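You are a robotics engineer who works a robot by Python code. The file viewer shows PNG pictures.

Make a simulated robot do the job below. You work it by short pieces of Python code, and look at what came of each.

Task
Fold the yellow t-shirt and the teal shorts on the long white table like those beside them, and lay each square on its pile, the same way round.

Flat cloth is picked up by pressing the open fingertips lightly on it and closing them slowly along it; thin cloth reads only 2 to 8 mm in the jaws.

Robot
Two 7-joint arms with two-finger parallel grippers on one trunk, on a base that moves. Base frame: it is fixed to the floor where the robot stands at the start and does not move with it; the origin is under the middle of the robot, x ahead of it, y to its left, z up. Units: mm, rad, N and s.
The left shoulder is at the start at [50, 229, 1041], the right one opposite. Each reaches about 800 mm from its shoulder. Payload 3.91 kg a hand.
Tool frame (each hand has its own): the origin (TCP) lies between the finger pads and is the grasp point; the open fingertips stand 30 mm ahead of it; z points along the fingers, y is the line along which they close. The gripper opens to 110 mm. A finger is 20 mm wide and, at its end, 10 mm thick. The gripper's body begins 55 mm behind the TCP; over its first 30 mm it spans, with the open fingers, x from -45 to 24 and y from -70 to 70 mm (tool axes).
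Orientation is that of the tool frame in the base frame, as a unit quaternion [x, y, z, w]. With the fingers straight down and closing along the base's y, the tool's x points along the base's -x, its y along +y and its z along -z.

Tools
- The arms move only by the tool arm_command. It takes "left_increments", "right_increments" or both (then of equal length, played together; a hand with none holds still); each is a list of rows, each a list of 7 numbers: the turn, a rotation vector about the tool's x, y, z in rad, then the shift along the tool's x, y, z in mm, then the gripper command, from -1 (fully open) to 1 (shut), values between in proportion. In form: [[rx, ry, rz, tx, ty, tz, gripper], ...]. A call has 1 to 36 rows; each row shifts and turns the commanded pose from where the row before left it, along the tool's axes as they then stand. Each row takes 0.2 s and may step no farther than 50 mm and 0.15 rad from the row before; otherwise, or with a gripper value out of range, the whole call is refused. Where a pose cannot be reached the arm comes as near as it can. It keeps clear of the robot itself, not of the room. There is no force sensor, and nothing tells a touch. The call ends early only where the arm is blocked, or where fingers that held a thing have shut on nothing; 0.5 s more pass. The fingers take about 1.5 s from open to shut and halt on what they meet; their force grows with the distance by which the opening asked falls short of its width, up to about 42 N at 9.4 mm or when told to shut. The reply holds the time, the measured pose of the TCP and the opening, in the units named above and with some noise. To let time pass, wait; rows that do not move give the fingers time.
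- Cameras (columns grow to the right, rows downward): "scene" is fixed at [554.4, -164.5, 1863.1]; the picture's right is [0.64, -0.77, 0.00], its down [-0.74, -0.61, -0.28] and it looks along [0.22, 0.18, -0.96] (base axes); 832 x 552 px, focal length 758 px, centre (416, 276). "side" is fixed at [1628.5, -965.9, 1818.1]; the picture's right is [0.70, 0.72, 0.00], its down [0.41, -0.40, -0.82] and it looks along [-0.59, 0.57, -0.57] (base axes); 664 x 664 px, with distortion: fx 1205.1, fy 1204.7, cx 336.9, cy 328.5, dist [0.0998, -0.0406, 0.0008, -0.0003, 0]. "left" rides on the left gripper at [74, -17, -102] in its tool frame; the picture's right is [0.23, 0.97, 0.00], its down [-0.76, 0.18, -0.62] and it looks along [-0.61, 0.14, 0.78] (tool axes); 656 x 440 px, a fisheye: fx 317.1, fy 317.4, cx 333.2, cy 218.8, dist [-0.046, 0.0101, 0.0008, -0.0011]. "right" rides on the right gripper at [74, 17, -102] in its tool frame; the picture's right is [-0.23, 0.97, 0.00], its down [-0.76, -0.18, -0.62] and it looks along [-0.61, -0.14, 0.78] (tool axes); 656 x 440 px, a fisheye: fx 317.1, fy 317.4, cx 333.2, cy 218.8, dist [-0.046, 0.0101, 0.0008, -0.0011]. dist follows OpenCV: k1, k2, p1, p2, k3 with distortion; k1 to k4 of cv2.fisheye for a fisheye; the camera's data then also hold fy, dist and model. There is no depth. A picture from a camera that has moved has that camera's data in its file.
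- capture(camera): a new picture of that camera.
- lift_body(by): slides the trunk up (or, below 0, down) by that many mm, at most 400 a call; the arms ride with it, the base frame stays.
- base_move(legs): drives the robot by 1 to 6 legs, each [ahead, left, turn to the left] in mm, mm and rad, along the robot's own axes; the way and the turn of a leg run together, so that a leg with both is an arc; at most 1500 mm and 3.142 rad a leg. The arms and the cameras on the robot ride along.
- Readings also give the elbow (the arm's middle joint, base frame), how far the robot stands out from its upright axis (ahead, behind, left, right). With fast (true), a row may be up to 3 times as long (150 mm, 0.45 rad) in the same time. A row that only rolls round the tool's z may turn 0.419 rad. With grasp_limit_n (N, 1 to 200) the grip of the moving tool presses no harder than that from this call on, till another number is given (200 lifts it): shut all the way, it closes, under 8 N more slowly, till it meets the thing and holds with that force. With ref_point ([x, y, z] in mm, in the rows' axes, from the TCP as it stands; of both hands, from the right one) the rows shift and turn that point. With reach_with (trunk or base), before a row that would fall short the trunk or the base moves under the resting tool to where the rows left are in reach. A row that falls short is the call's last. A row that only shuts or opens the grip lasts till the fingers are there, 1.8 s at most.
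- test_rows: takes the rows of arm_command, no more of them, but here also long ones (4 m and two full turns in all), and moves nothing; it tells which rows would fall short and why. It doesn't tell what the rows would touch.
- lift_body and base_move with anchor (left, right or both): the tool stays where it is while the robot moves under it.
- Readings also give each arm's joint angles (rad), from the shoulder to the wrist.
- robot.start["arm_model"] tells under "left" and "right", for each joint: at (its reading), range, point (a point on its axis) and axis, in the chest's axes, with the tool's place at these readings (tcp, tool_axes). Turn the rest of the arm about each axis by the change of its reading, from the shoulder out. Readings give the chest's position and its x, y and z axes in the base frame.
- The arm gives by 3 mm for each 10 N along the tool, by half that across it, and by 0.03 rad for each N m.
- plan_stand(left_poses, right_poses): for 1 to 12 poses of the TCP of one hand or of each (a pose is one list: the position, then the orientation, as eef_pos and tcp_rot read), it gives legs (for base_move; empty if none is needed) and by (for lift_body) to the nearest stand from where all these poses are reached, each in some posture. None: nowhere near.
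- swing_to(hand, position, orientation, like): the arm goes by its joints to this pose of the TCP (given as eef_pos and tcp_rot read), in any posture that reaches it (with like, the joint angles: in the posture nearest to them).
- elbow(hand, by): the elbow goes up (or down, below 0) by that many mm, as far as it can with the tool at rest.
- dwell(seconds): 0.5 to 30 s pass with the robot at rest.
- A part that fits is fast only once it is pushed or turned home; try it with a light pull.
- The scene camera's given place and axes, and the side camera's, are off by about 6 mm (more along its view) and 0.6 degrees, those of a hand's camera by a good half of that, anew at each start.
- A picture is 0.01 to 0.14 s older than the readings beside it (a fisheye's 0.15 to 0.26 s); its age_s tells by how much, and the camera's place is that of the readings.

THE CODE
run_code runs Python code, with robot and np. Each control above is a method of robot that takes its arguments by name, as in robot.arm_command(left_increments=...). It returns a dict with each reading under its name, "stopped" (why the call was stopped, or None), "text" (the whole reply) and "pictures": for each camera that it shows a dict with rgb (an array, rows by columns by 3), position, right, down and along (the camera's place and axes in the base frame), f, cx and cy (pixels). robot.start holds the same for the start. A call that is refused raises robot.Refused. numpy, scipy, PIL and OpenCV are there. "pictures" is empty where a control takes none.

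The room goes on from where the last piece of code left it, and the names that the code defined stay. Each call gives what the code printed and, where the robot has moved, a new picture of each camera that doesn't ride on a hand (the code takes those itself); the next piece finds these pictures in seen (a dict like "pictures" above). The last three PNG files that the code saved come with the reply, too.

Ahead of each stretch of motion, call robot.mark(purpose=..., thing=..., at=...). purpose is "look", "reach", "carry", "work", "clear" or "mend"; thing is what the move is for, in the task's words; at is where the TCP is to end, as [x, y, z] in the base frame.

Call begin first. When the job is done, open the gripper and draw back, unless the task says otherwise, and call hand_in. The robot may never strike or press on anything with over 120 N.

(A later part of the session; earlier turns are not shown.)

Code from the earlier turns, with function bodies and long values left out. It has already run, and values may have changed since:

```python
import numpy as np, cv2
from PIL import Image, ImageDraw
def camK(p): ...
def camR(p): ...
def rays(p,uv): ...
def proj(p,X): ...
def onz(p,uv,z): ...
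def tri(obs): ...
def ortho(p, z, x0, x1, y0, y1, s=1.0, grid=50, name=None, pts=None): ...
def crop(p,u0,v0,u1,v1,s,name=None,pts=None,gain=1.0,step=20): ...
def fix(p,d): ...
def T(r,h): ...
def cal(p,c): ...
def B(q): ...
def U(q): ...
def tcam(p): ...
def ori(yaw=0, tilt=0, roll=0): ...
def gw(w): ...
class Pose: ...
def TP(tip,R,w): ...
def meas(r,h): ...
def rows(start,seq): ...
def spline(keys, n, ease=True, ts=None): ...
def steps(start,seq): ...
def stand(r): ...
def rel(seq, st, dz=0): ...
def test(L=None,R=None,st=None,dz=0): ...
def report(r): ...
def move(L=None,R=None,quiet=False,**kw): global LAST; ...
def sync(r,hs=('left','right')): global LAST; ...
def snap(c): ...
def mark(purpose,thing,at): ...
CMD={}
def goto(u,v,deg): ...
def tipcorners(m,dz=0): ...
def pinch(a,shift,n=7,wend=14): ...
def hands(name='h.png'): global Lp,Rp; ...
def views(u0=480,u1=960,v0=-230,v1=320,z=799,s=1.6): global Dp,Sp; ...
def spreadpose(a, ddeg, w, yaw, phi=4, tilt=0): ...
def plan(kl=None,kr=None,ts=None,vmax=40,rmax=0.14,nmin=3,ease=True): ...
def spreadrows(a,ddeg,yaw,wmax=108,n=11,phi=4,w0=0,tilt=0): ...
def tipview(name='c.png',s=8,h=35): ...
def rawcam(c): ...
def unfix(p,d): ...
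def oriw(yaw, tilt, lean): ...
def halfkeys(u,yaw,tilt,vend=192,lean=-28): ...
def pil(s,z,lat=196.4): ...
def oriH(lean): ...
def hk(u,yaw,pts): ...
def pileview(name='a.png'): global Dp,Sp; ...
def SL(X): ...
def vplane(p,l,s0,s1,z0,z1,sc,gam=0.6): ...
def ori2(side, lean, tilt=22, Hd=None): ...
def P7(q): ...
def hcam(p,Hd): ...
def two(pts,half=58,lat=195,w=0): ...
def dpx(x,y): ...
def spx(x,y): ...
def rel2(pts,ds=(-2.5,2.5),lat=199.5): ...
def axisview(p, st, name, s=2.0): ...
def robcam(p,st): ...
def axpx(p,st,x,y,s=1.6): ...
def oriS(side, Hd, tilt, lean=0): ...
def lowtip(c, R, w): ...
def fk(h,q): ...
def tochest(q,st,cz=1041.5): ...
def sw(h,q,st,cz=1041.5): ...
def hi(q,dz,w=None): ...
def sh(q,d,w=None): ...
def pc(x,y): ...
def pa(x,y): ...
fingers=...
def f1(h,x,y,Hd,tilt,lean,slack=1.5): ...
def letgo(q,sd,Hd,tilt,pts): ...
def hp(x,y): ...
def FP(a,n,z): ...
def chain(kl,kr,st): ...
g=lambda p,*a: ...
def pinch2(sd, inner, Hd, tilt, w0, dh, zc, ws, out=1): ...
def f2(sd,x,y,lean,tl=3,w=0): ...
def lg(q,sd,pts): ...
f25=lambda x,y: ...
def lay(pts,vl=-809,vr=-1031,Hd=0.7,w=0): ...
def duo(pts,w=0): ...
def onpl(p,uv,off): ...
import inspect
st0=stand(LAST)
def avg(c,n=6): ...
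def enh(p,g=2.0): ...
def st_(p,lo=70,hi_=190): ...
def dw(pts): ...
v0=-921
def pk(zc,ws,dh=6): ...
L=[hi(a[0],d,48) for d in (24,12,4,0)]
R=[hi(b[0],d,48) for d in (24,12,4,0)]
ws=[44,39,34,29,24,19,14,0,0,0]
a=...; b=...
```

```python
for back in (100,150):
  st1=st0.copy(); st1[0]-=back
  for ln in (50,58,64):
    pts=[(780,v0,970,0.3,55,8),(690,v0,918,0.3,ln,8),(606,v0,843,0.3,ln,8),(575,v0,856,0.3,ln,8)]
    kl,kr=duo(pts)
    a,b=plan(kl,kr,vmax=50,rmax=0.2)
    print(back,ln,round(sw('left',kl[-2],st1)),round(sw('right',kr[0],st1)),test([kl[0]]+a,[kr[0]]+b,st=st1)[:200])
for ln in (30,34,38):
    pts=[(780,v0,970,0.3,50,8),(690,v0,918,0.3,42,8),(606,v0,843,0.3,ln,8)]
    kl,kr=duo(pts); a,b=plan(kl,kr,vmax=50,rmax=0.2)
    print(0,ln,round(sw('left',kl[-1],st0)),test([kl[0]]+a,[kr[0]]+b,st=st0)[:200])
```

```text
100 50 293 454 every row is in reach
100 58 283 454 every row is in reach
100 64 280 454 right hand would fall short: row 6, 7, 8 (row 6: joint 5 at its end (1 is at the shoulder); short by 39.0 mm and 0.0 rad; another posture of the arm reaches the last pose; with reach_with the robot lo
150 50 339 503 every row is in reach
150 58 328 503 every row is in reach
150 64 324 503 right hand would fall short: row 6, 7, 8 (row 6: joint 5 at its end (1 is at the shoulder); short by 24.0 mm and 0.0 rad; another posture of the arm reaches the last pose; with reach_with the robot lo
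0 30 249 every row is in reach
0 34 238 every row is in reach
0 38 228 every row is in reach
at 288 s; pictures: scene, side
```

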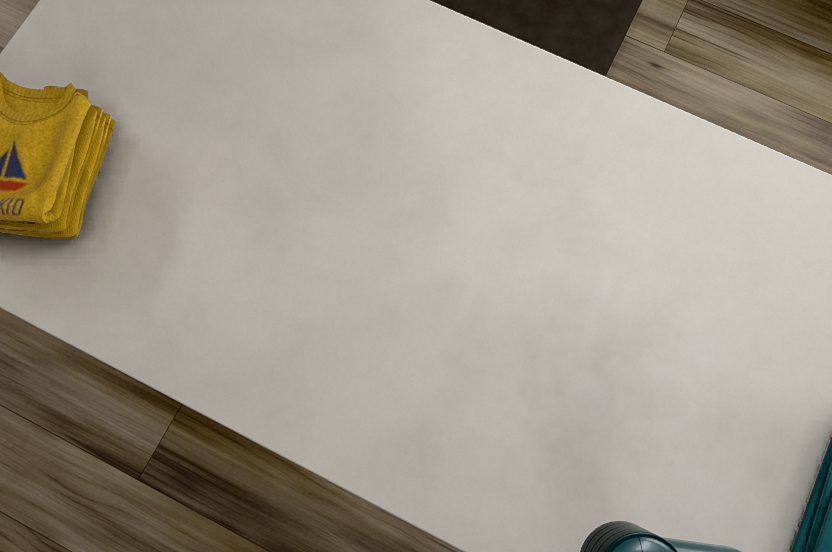

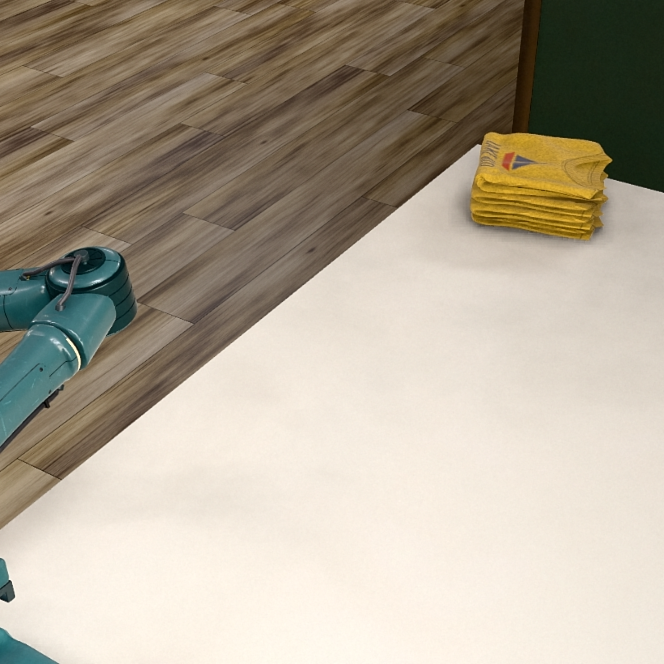

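```python
HF=110; v0=-919.5; Hd0=1.0
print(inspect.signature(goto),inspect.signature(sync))
kl,kr=duo([(632,-921,858,0.1,14,6),(672,-921,902,0.3,24,8),(742,-920.5,968,0.5,36,8),(830,-920,1072,0.8,48,8),(920,v0,1098,Hd0,55,8),(997,v0,1068,Hd0,60,8)])
L1,R1=plan([CMD['left']]+kl,[CMD['right']]+kr,vmax=38,rmax=0.1)
kl2,kr2=duo([(997,v0,1068,Hd0,60,8),(968,v0,1050,Hd0,59,8),(930,v0,1022,Hd0,58,8),(886,v0,986,Hd0,57,8)])
L2,R2=plan(kl2,kr2,vmax=24,rmax=0.1)
L=L1+L2;R=R1+R2
for q in L: print(q)
t=test([CMD['left']]+L,[CMD['right']]+R,st=st0); print(t,len(L))
if t.startswith('every') and len(L)<=36:
    mark('mend','teal shorts',(886,v0,986))
    r=move(L,R)
    La=avg('left',3); Ra=avg('right',3)
    Image.fromarray(np.hstack([enh(La,1.5)['rgb'],enh(Ra,1.5)['rgb']])).resize((1968,660),Image.LANCZOS).save('h.png')
    print(La['position'],Ra['position'])
```

```text
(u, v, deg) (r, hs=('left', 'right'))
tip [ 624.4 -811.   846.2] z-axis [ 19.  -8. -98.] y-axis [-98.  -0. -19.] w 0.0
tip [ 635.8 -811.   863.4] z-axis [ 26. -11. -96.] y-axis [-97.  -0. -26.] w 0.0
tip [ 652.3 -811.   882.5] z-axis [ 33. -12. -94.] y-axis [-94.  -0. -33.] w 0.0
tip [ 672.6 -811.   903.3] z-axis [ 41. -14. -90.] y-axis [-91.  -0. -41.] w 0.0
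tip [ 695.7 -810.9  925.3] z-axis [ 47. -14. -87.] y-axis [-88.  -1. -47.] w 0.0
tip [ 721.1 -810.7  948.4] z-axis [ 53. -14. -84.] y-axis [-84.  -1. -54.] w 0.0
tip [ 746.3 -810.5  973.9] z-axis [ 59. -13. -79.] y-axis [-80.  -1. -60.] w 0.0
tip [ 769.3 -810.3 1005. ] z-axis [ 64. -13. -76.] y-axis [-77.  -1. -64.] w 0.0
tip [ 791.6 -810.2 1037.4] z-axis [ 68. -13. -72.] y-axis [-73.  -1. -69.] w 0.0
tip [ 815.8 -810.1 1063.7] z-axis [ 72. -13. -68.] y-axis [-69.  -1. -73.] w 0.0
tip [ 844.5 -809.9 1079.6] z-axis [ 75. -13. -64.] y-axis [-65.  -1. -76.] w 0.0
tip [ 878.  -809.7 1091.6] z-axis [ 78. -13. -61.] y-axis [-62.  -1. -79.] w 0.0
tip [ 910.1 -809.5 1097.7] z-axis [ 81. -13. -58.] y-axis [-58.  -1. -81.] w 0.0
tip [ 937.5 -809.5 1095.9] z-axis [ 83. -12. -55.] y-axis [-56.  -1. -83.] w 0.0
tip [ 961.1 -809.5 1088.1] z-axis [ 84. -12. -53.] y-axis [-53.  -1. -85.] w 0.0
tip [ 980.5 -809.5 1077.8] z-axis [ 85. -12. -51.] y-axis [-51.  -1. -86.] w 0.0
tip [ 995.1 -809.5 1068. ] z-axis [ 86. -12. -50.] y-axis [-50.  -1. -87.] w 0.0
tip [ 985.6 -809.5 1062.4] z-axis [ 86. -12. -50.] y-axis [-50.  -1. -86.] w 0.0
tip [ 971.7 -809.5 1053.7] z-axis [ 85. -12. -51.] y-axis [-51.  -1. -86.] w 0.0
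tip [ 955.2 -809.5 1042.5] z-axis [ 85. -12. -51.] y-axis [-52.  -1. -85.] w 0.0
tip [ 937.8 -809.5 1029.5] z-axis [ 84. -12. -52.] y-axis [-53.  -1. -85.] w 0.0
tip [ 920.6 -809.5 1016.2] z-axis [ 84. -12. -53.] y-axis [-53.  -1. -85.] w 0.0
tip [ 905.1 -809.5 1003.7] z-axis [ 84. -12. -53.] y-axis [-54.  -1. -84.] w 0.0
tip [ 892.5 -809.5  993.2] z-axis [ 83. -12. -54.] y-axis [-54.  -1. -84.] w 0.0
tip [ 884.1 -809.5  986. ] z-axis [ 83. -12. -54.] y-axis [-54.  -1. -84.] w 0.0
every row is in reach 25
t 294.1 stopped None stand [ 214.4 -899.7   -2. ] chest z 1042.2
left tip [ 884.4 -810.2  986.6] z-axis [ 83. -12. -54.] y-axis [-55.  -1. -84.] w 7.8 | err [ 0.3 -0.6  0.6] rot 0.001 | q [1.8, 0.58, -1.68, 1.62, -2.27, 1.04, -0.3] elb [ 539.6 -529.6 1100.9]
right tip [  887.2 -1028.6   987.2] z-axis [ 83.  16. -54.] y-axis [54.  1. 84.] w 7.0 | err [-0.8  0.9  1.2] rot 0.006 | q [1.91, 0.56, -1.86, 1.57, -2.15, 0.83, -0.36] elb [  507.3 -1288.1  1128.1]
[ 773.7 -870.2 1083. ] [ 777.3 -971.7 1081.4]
at 295 s; pictures: scene, side, h.png
```

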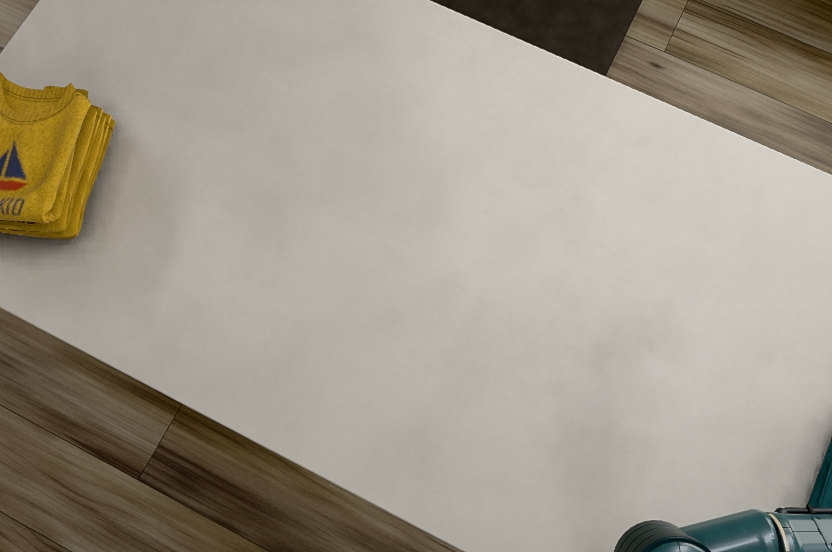

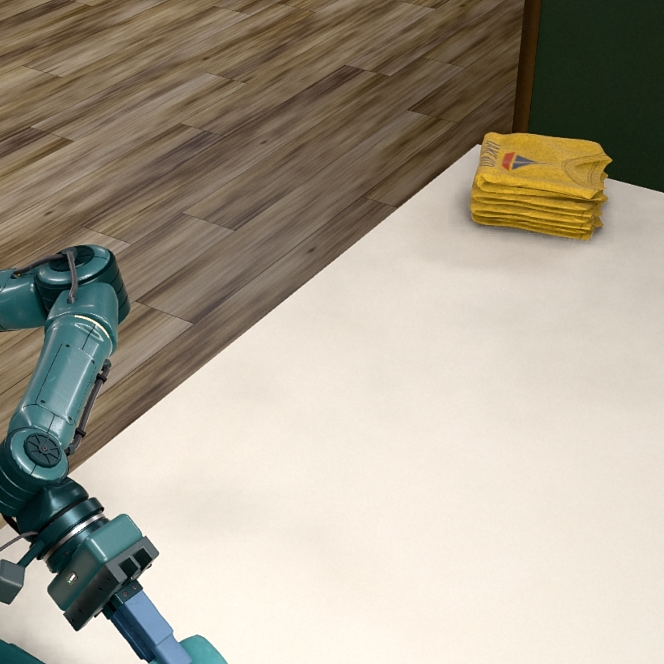

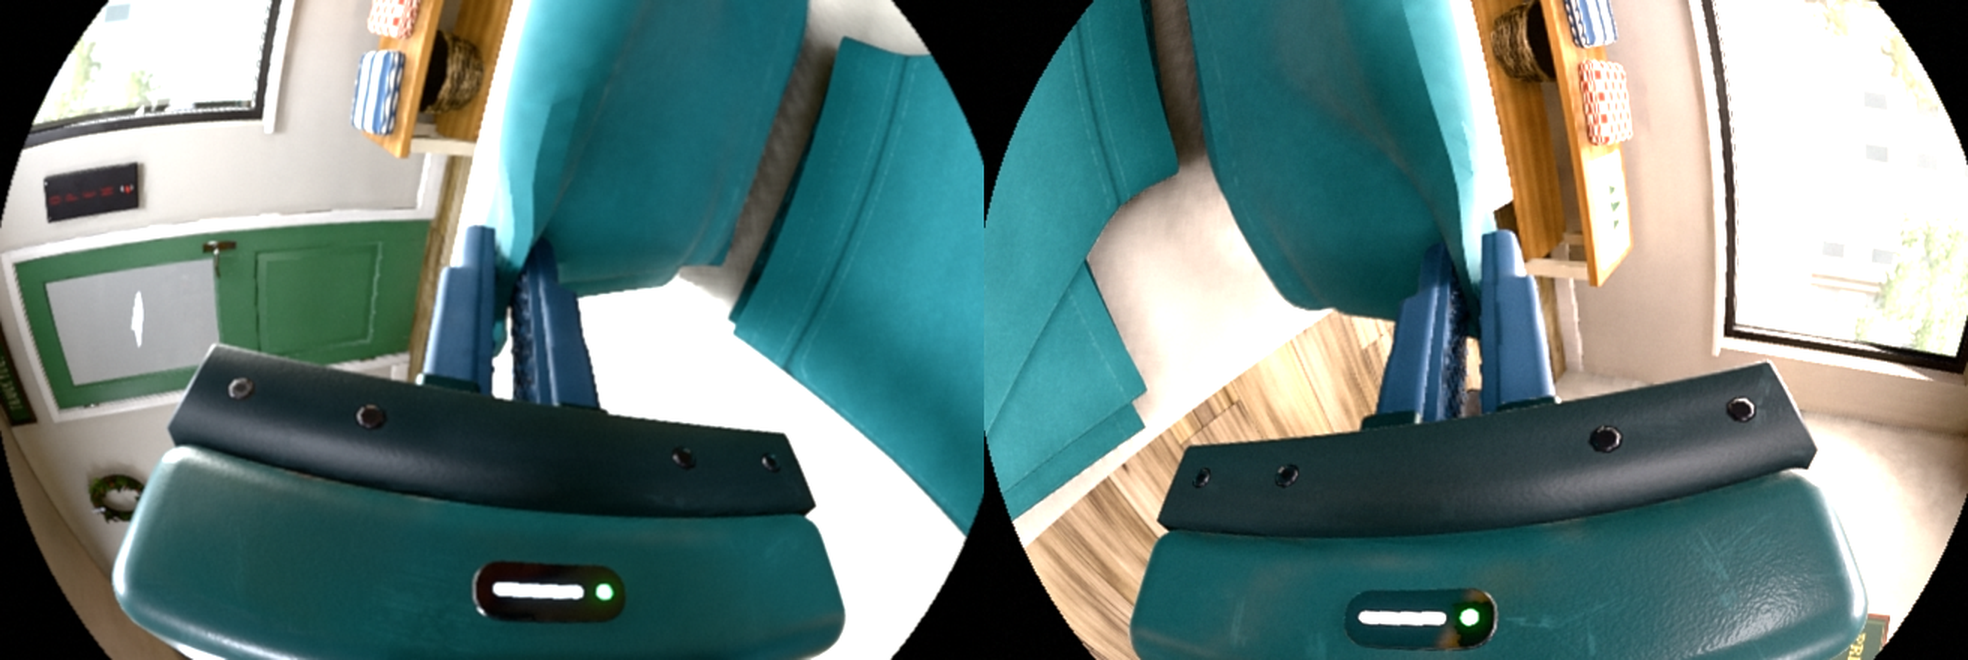

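```python
for nm,p,uv in [('L near corner',La,(452,178)),('L 2nd corner',La,(483,176)),('L edge mid',La,(515,85)),('R corner',Ra,(204,202)),('R mid',Ra,(155,110))]:
    print(nm,[np.round(onz(p,uv,z))[0].tolist() for z in (840,820,800)])
Image.fromarray(np.hstack([crop(enh(La,2.0),380,0,600,240,4.2,step=20),crop(enh(Ra,2.0),80,0,300,240,4.2,step=20)])).save('h.png')
```

```text
L near corner [[901.0, -791.0, 840.0], [912.0, -784.0, 820.0], [922.0, -777.0, 800.0]]
L 2nd corner [[874.0, -807.0, 840.0], [883.0, -802.0, 820.0], [891.0, -797.0, 800.0]]
L edge mid [[876.0, -889.0, 840.0], [885.0, -891.0, 820.0], [893.0, -892.0, 800.0]]
R corner [[891.0, -1060.0, 840.0], [900.0, -1068.0, 820.0], [910.0, -1075.0, 800.0]]
R mid [[877.0, -970.0, 840.0], [885.0, -970.0, 820.0], [893.0, -970.0, 800.0]]
at 295 s; pictures: h.png
```

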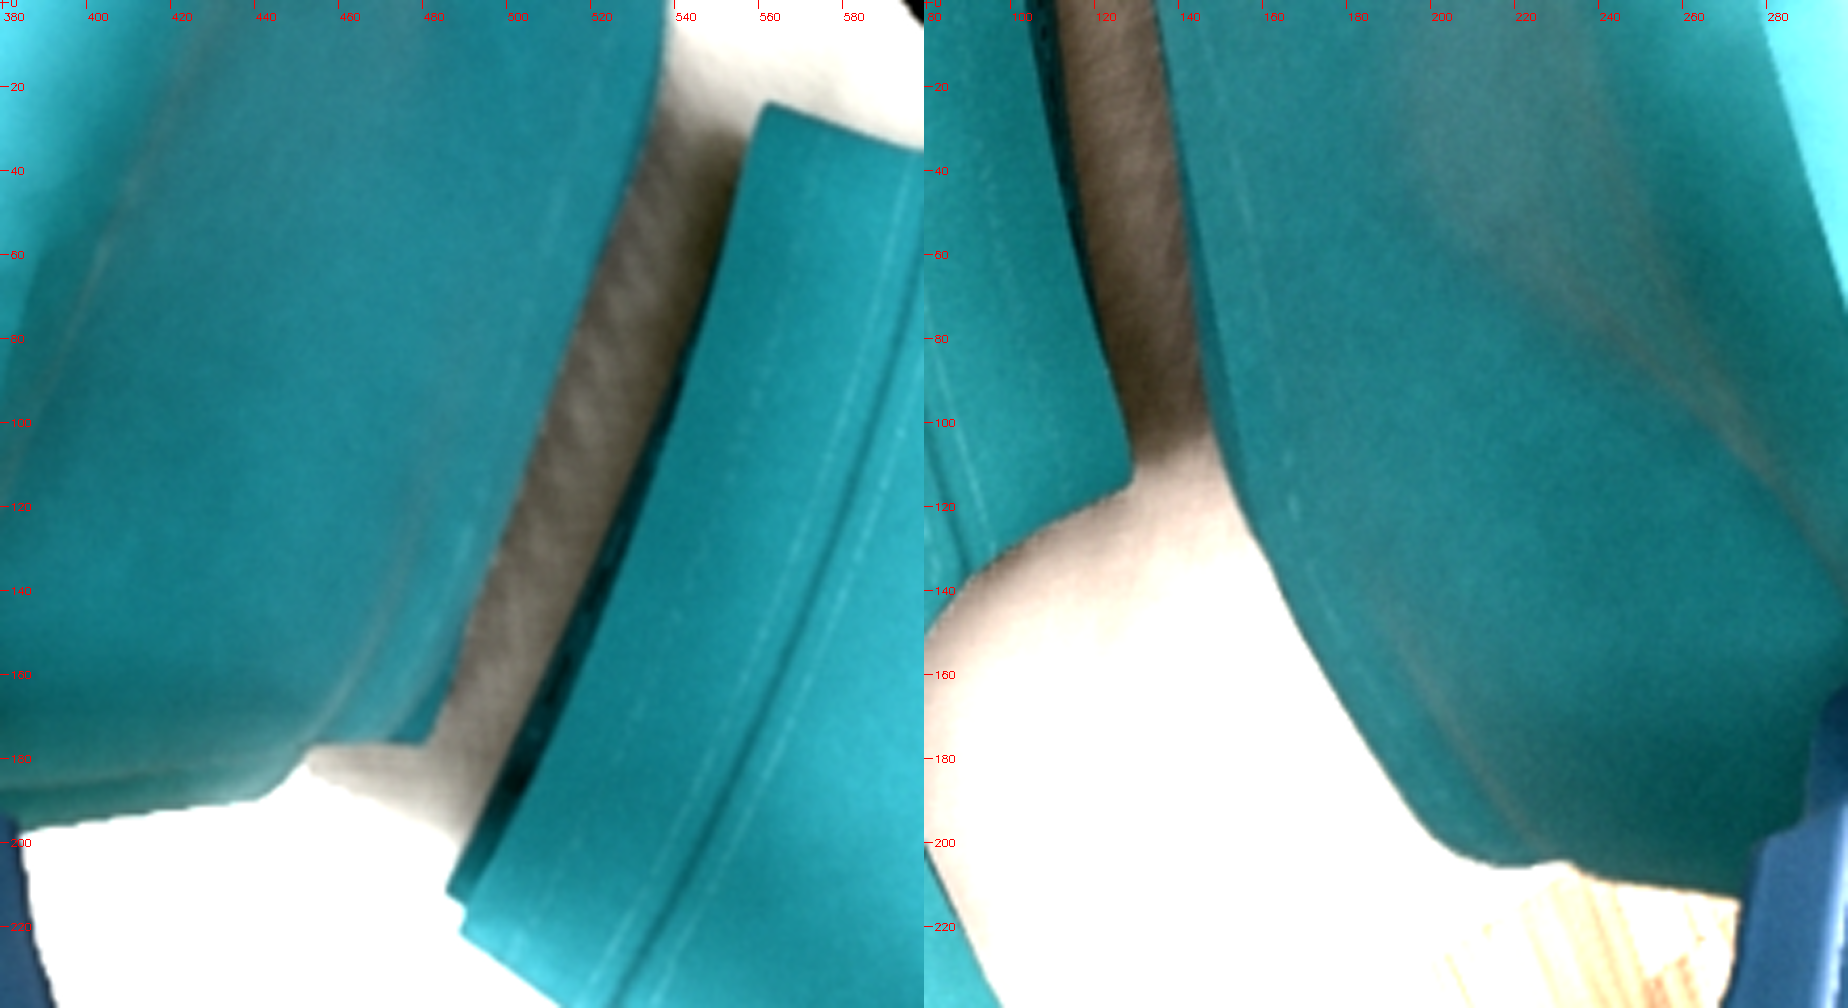

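```python
mark('mend','teal shorts',(776,v0,986))
r=robot.base_move(legs=[[-110*np.cos(np.radians(2)),-110*np.sin(np.radians(2)),0]])
LAST=r; sync(r); report(r); st1=stand(r); print(st1,CMD)
La=avg('left',3); Ra=avg('right',3)
Image.fromarray(np.hstack([enh(La,1.4)['rgb'],enh(Ra,1.4)['rgb']])).resize((1968,660),Image.LANCZOS).save('h.png')
Image.fromarray(np.hstack([ortho(enh(La,1.5),826,600,1020,-1140,-700,2.0,50),ortho(enh(Ra,1.5),826,600,1020,-1140,-700,2.0,50)])).save('o.png')
```

```text
t 296.2 stopped None stand [ 102.7 -899.6   -2.1] chest z 1042.5
left tip [ 776.  -811.6  987.1] z-axis [ 83. -13. -54.] y-axis [-55.  -1. -84.] w 7.8 | err [0. 0. 0.] rot 0.0 | q [1.8, 0.58, -1.68, 1.62, -2.27, 1.04, -0.3] elb [ 431.5 -529.6 1101.1]
right tip [  778.6 -1030.3   987.9] z-axis [ 83.  15. -54.] y-axis [54.  1. 84.] w 7.0 | err [0. 0. 0.] rot 0.0 | q [1.91, 0.56, -1.86, 1.57, -2.15, 0.83, -0.36] elb [  398.  -1289.1  1127.9]
[ 102.7 -899.6   -2.1] {'left': tip [ 776.  -811.6  987.1] z-axis [ 83. -13. -54.] y-axis [-55.  -1. -84.] w 0.0, 'right': tip [  778.6 -1030.3   987.9] z-axis [ 83.  15. -54.] y-axis [54.  1. 84.] w 0.0}
at 297 s; pictures: scene, side, h.png, o.png
```

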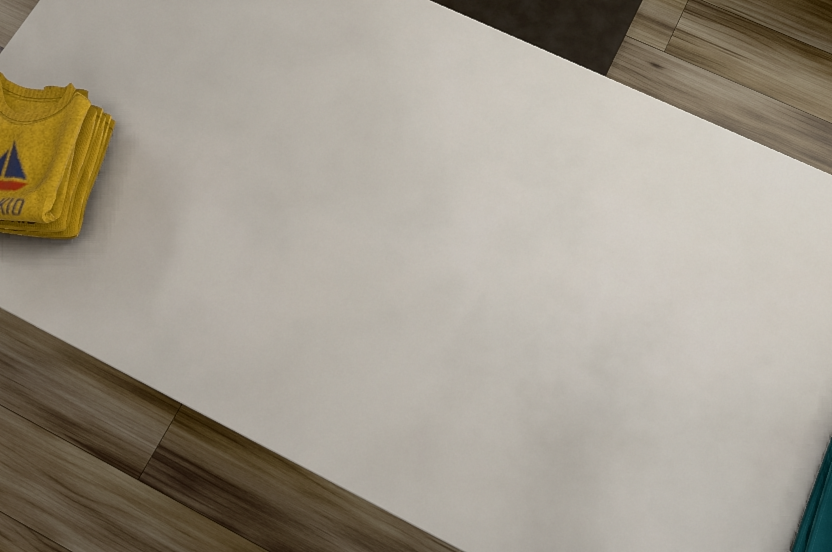

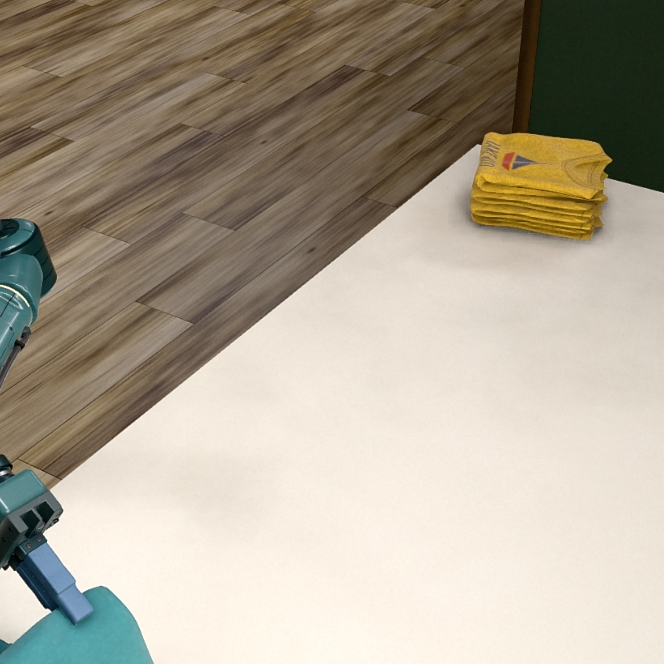

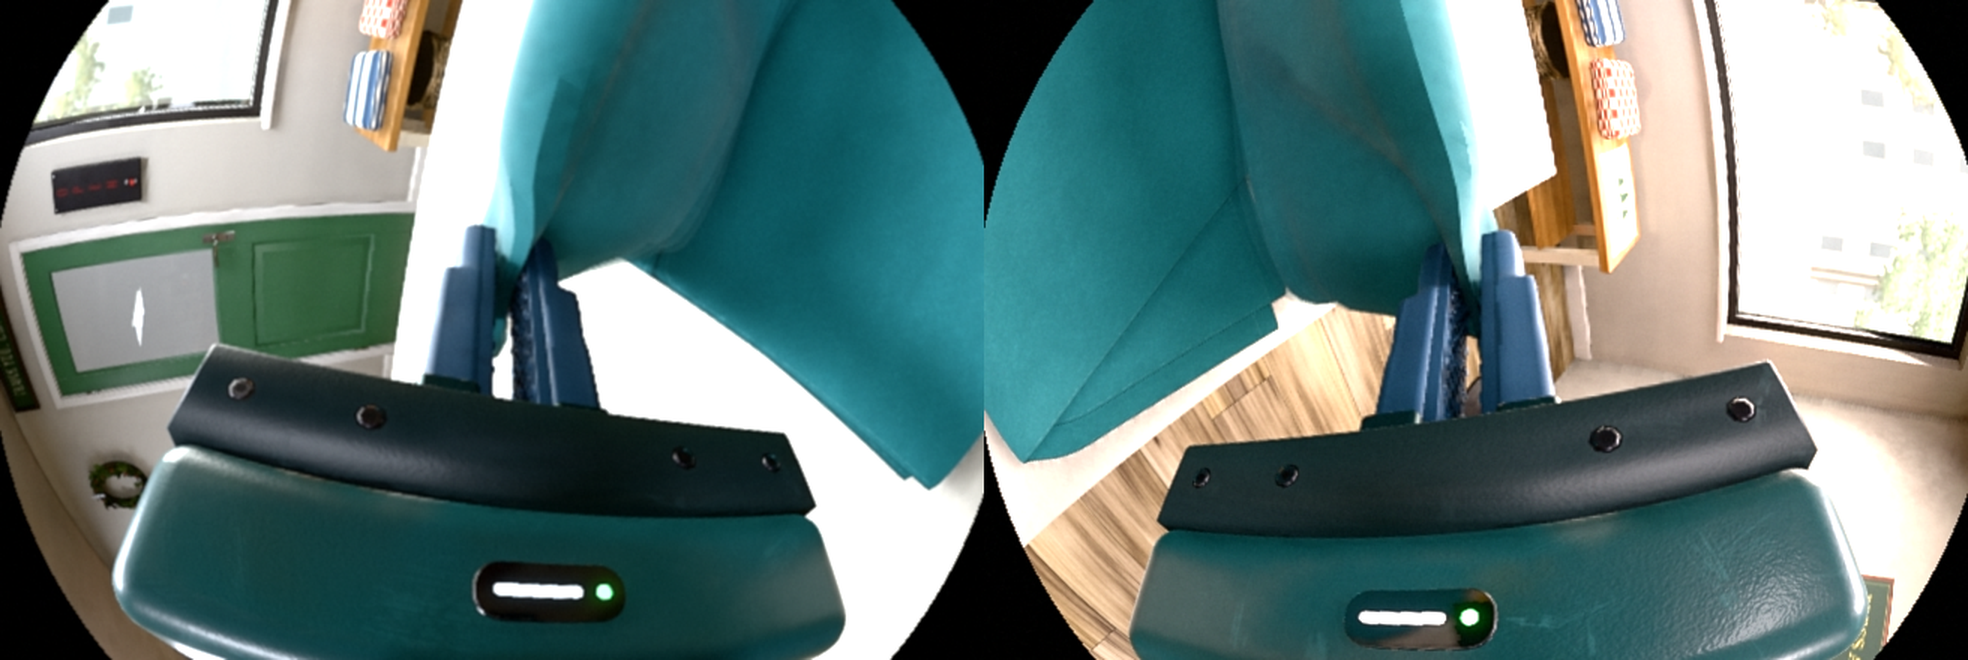

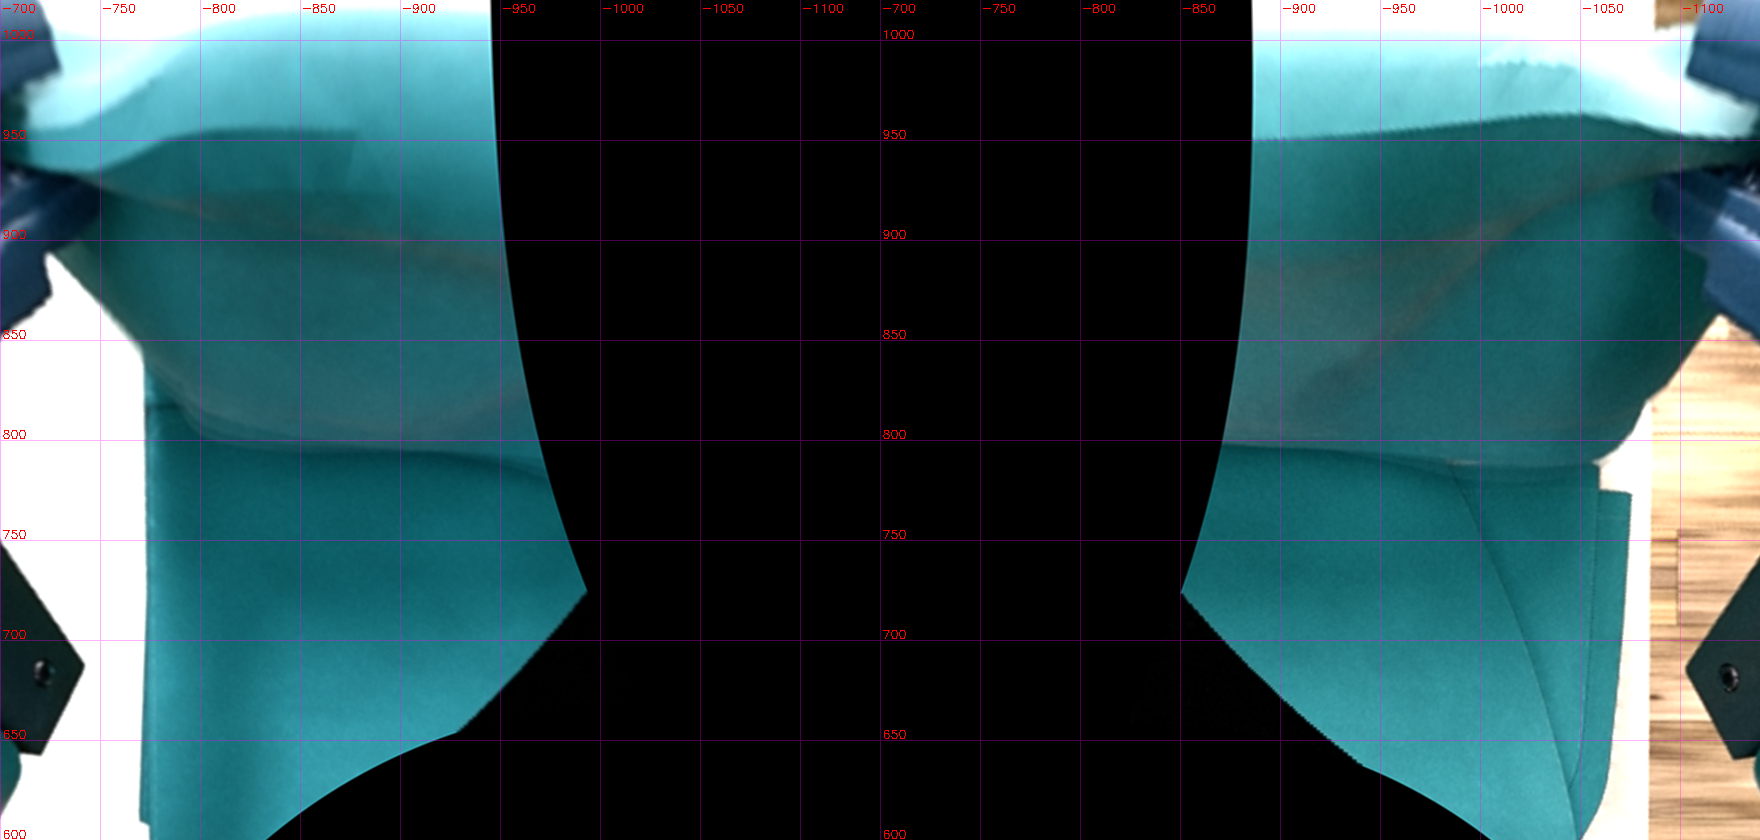

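```python
La=avg('left',6); Ra=avg('right',6)
def st2(p,lo=35,hi_=110):
    q=p.copy(); g=p['rgb']; q['rgb']=np.clip((g-np.array([0,lo,lo]))/np.array([70,hi_-lo,hi_-lo])*255,0,255).astype(np.uint8); return q
Image.fromarray(np.hstack([crop(st2(La),380,0,600,240,4.2,step=20),crop(st2(Ra),80,0,300,240,4.2,step=20)])).save('h.png')
```

```text
at 298 s; pictures: h.png
```

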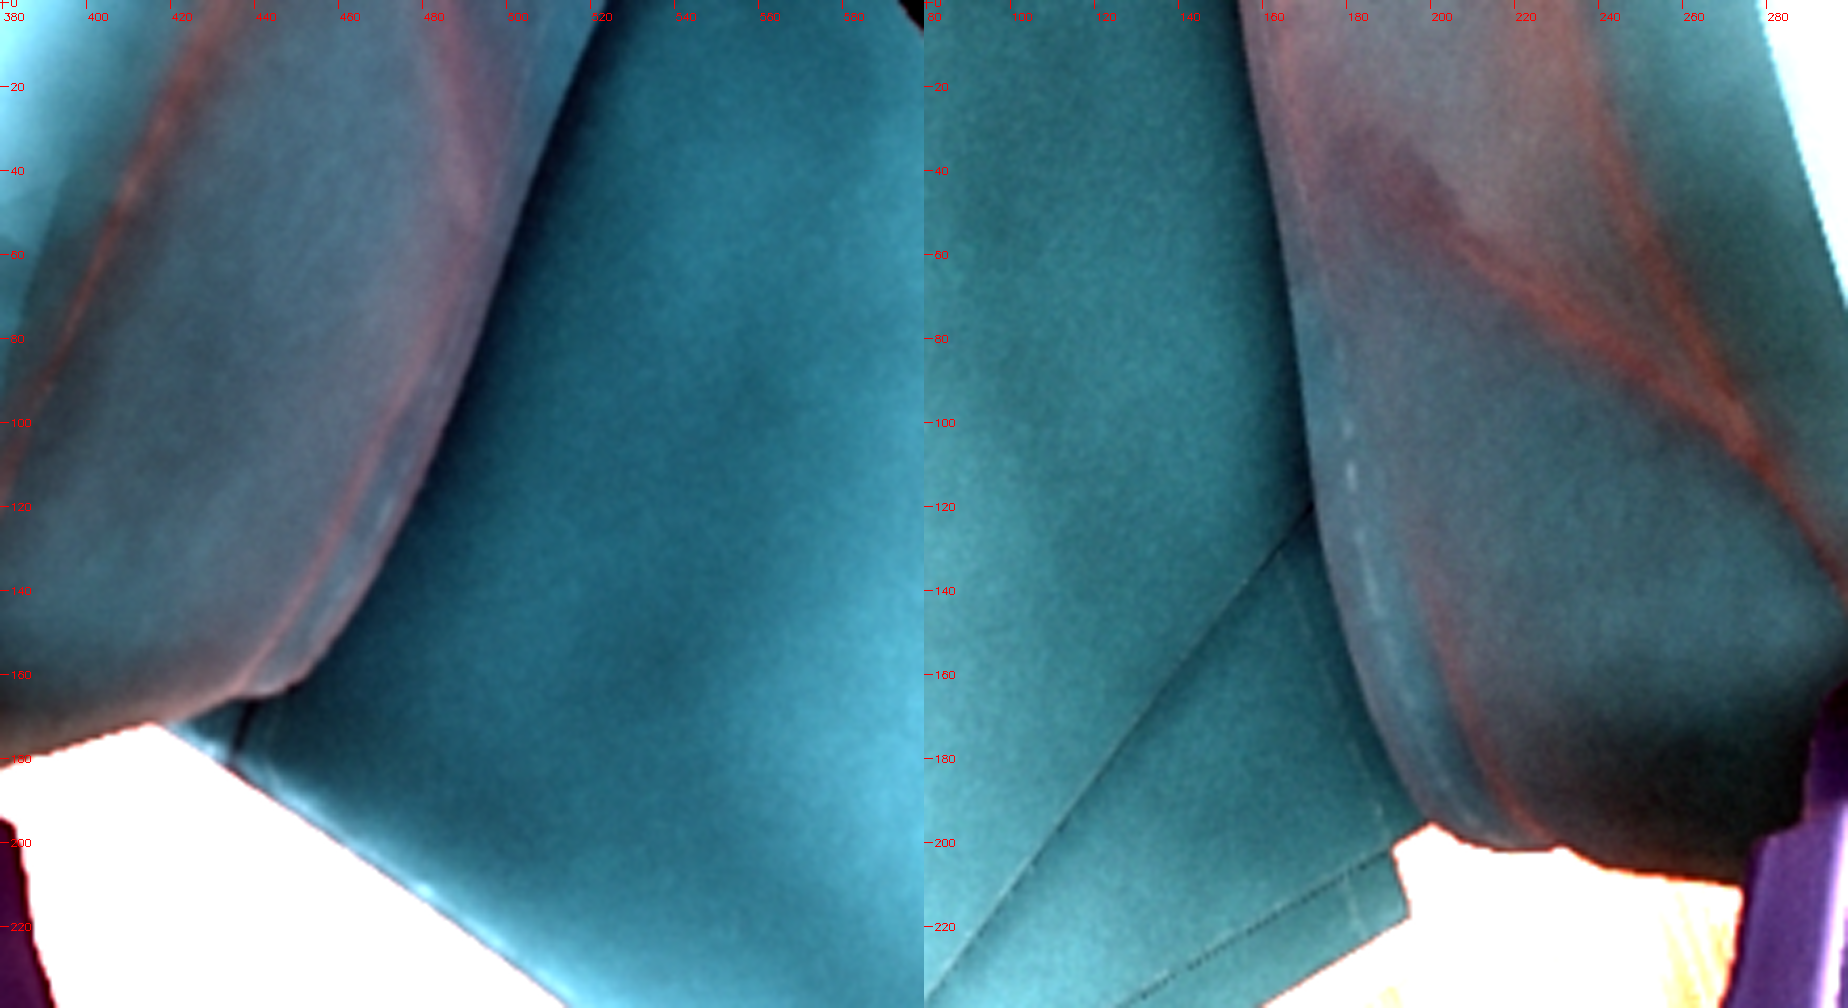

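```python
kl,kr=duo([(750,v0,978,Hd0,57,8),(722,v0,955,Hd0,57,8)])
L,R=plan([CMD['left']]+kl,[CMD['right']]+kr,vmax=16,rmax=0.1)
t=test([CMD['left']]+L,[CMD['right']]+R,st=st1); print(t,len(L))
if t.startswith('every'):
    mark('carry','teal shorts',(618,v0,846))
    r=move(L,R)
    La=avg('left',6); Ra=avg('right',6)
    Image.fromarray(np.hstack([crop(st2(La),380,0,600,240,4.2,step=20),crop(st2(Ra),80,0,300,240,4.2,step=20)])).save('h.png')
    Image.fromarray(np.hstack([ortho(enh(La,1.5),829,600,1020,-1140,-700,2.0,50),ortho(enh(Ra,1.5),829,600,1020,-1140,-700,2.0,50)])).save('o.png')
```

```text
every row is in reach 5
t 299.9 stopped None stand [ 102.2 -899.6   -2.1] chest z 1042.5
left tip [ 719.6 -809.7  954. ] z-axis [ 83. -13. -54.] y-axis [-55.  -1. -84.] w 7.5 | err [-0.5 -0.2 -1. ] rot 0.002 | q [1.76, 0.67, -1.7, 1.88, -2.4, 1.14, -0.14] elb [ 420.1 -505.1 1087.1]
right tip [  723.1 -1029.3   954.7] z-axis [ 83.  15. -54.] y-axis [54.  1. 84.] w 7.0 | err [-0.9  0.2 -0.3] rot 0.003 | q [1.88, 0.67, -1.86, 1.84, -2.33, 0.93, -0.17] elb [  383.5 -1316.3  1114.1]
at 300 s; pictures: scene, side, h.png, o.png
```

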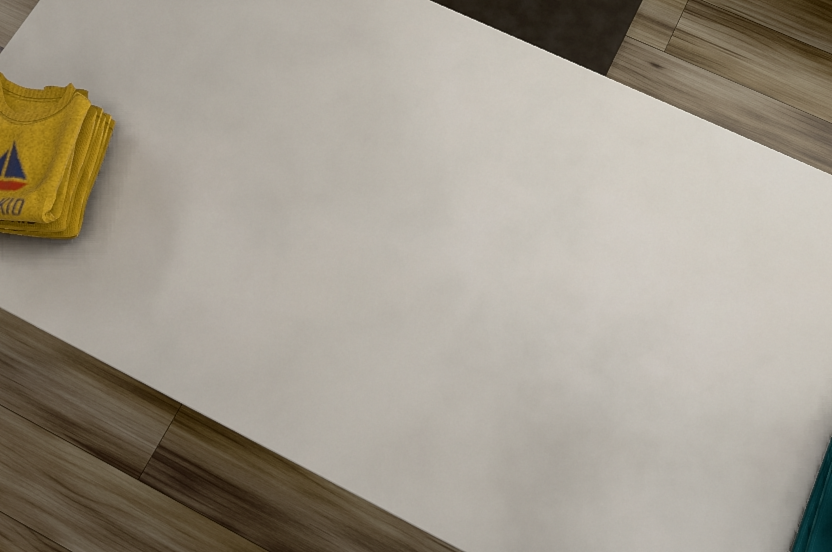

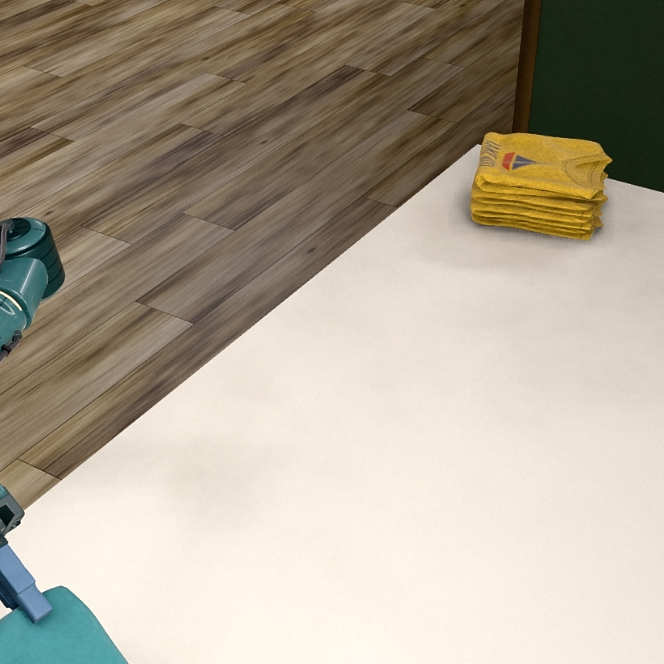

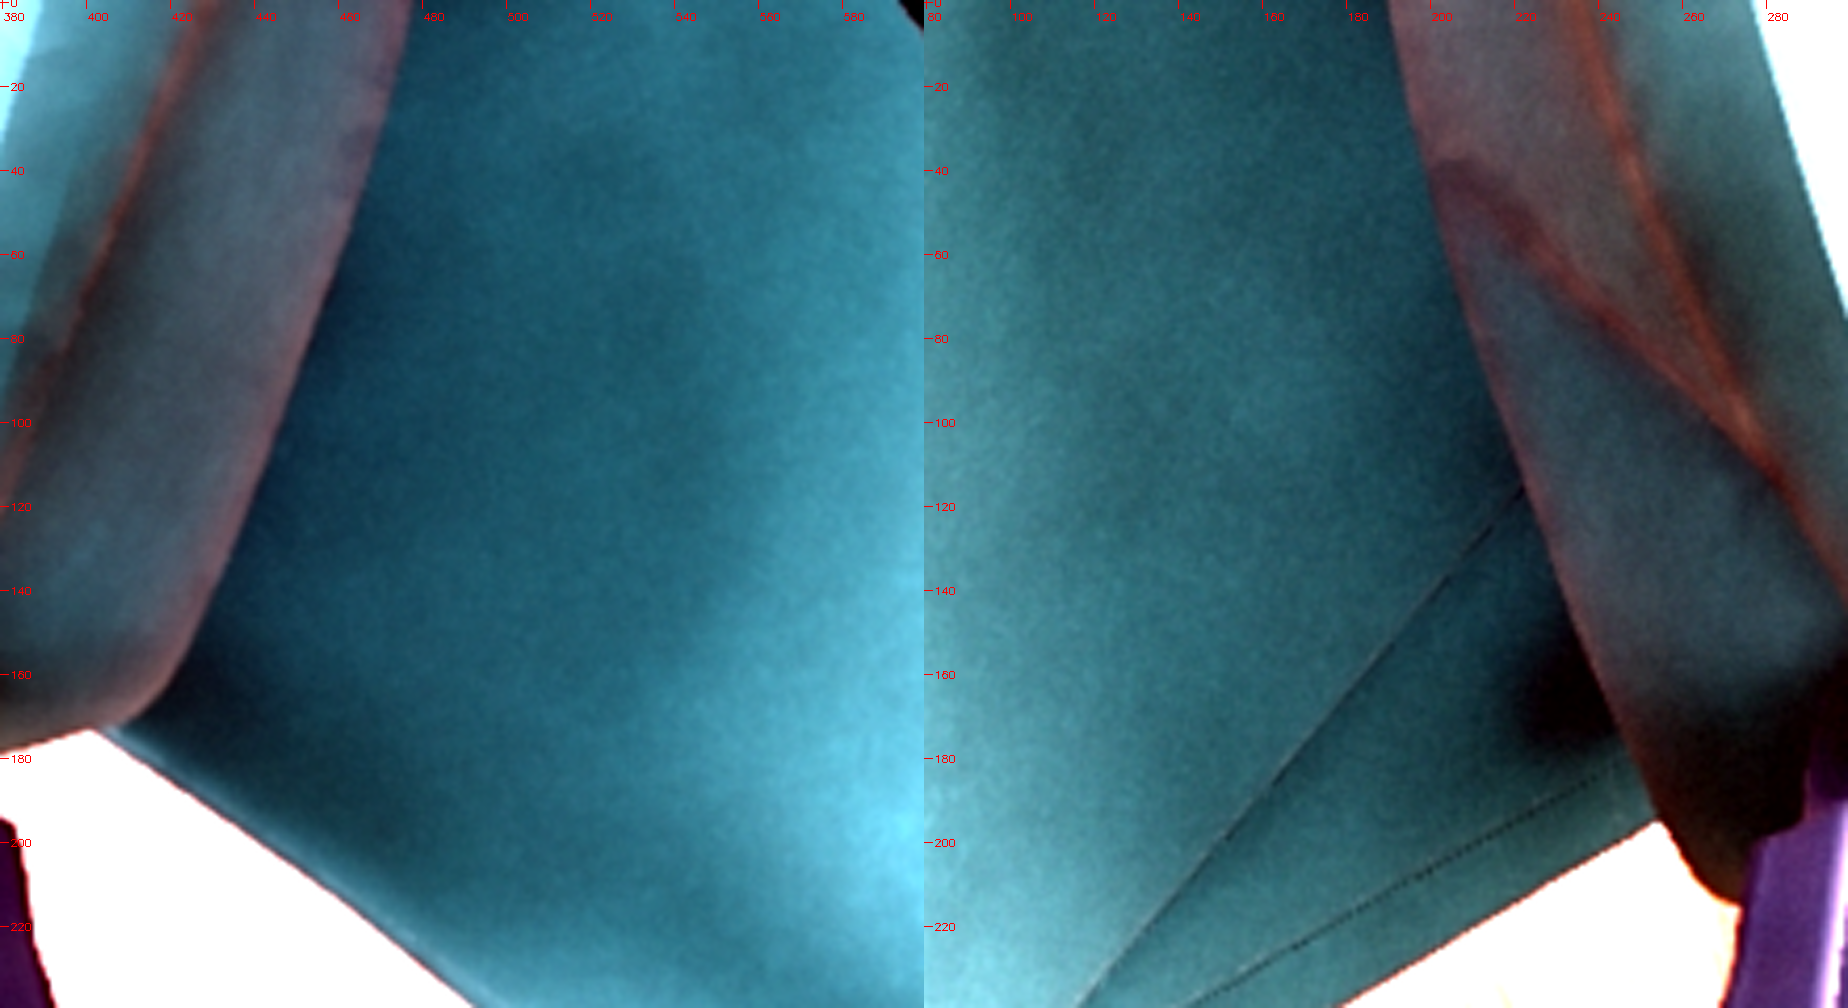

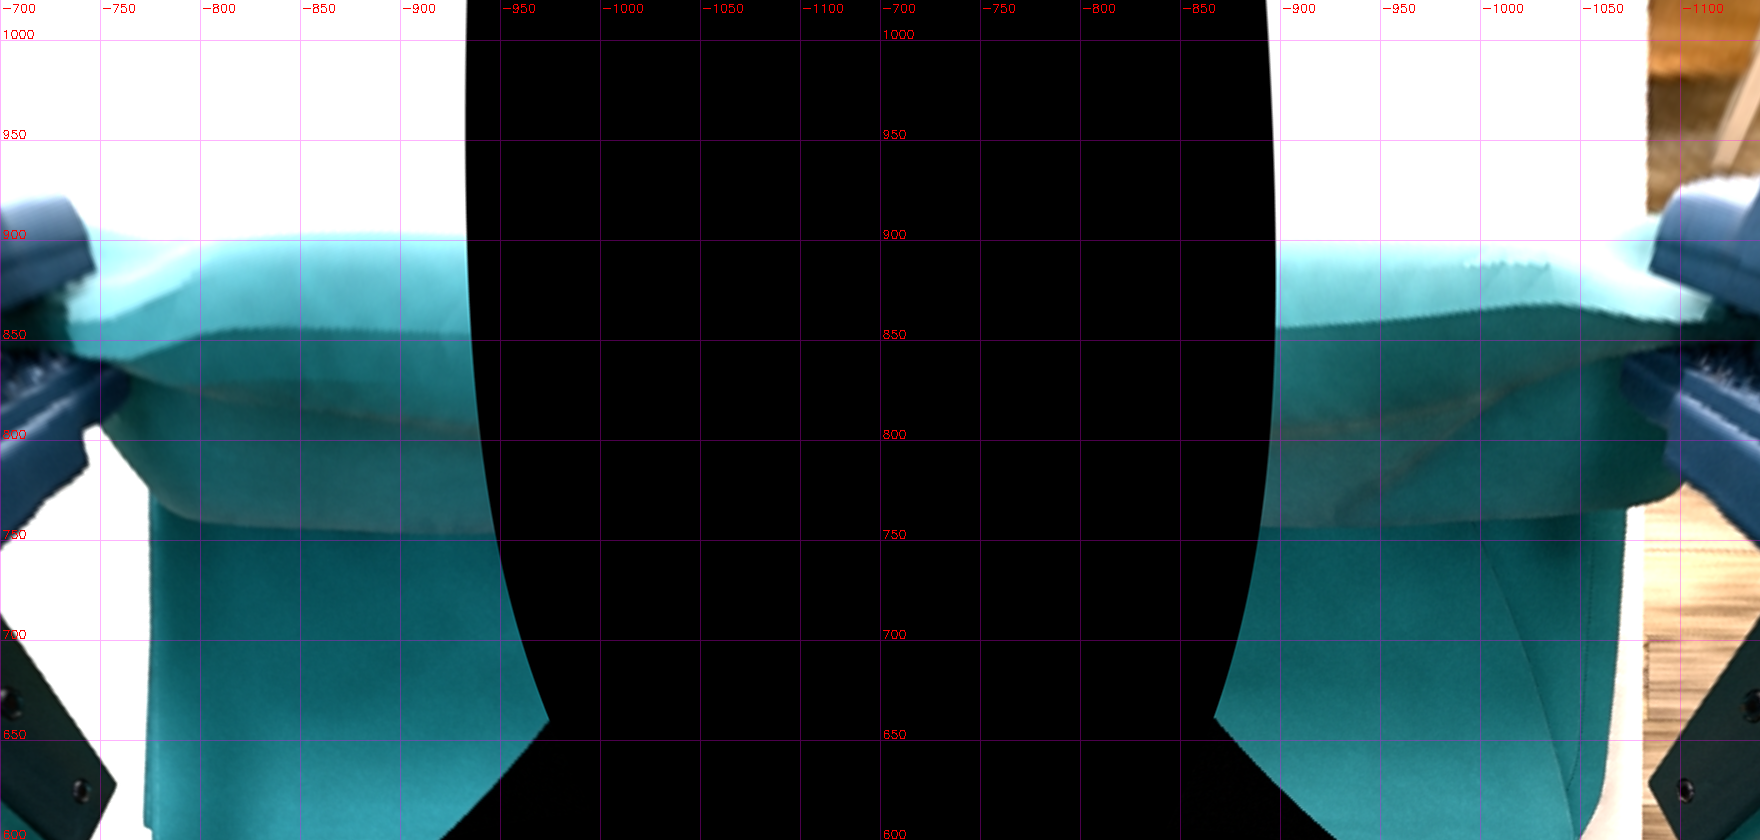

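```python
kl,kr=duo([(668,v0,902,Hd0,57,8),(618,v0,847,Hd0,57,8)])
L,R=plan([CMD['left']]+kl,[CMD['right']]+kr,vmax=24,rmax=0.1)
t=test([CMD['left']]+L,[CMD['right']]+R,st=st1); print(t,len(L))
print(np.round(fingers(kl[-1])))
if t.startswith('every'):
    r=move(L,R)
    La=avg('left',6); Ra=avg('right',6)
    Image.fromarray(np.hstack([enh(La,1.1)['rgb'],enh(Ra,1.1)['rgb']])).resize((1968,660),Image.LANCZOS).save('h.png')
    Image.fromarray(np.hstack([ortho(enh(La,1.1),834,540,960,-1140,-700,2.0,50),ortho(enh(Ra,1.1),834,540,960,-1140,-700,2.0,50)])).save('o.png')
    print(La['position'],Ra['position'])
```

```text
every row is in reach 8
[[ 615. -819.  848.]
 [ 617. -800.  846.]
 [ 610. -820.  839.]
 [ 612. -800.  838.]
 [ 615. -819.  848.]
 [ 617. -800.  846.]
 [ 621. -819.  856.]
 [ 623. -800.  855.]]
t 302.8 stopped None stand [ 102.2 -899.6   -2.1] chest z 1043.1
left tip [ 616.  -809.5  846.3] z-axis [ 83. -13. -54.] y-axis [-55.  -1. -84.] w 7.3 | err [-0.1 -0.  -0.7] rot 0.002 | q [1.54, 0.73, -1.83, 2.24, -2.79, 1.33, 0.18] elb [ 412.7 -489.  1030.1]
right tip [  619.6 -1029.8   846.5] z-axis [ 83.  15. -54.] y-axis [55.  1. 84.] w 7.0 | err [-0.3 -0.3 -0.5] rot 0.001 | q [1.66, 0.78, -1.95, 2.21, -2.79, 1.13, 0.17] elb [  371.  -1342.6  1055. ]
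[ 505.2 -869.6  942.7] [ 510.1 -972.7  940.6]
at 303 s; pictures: scene, side, h.png, o.png
```

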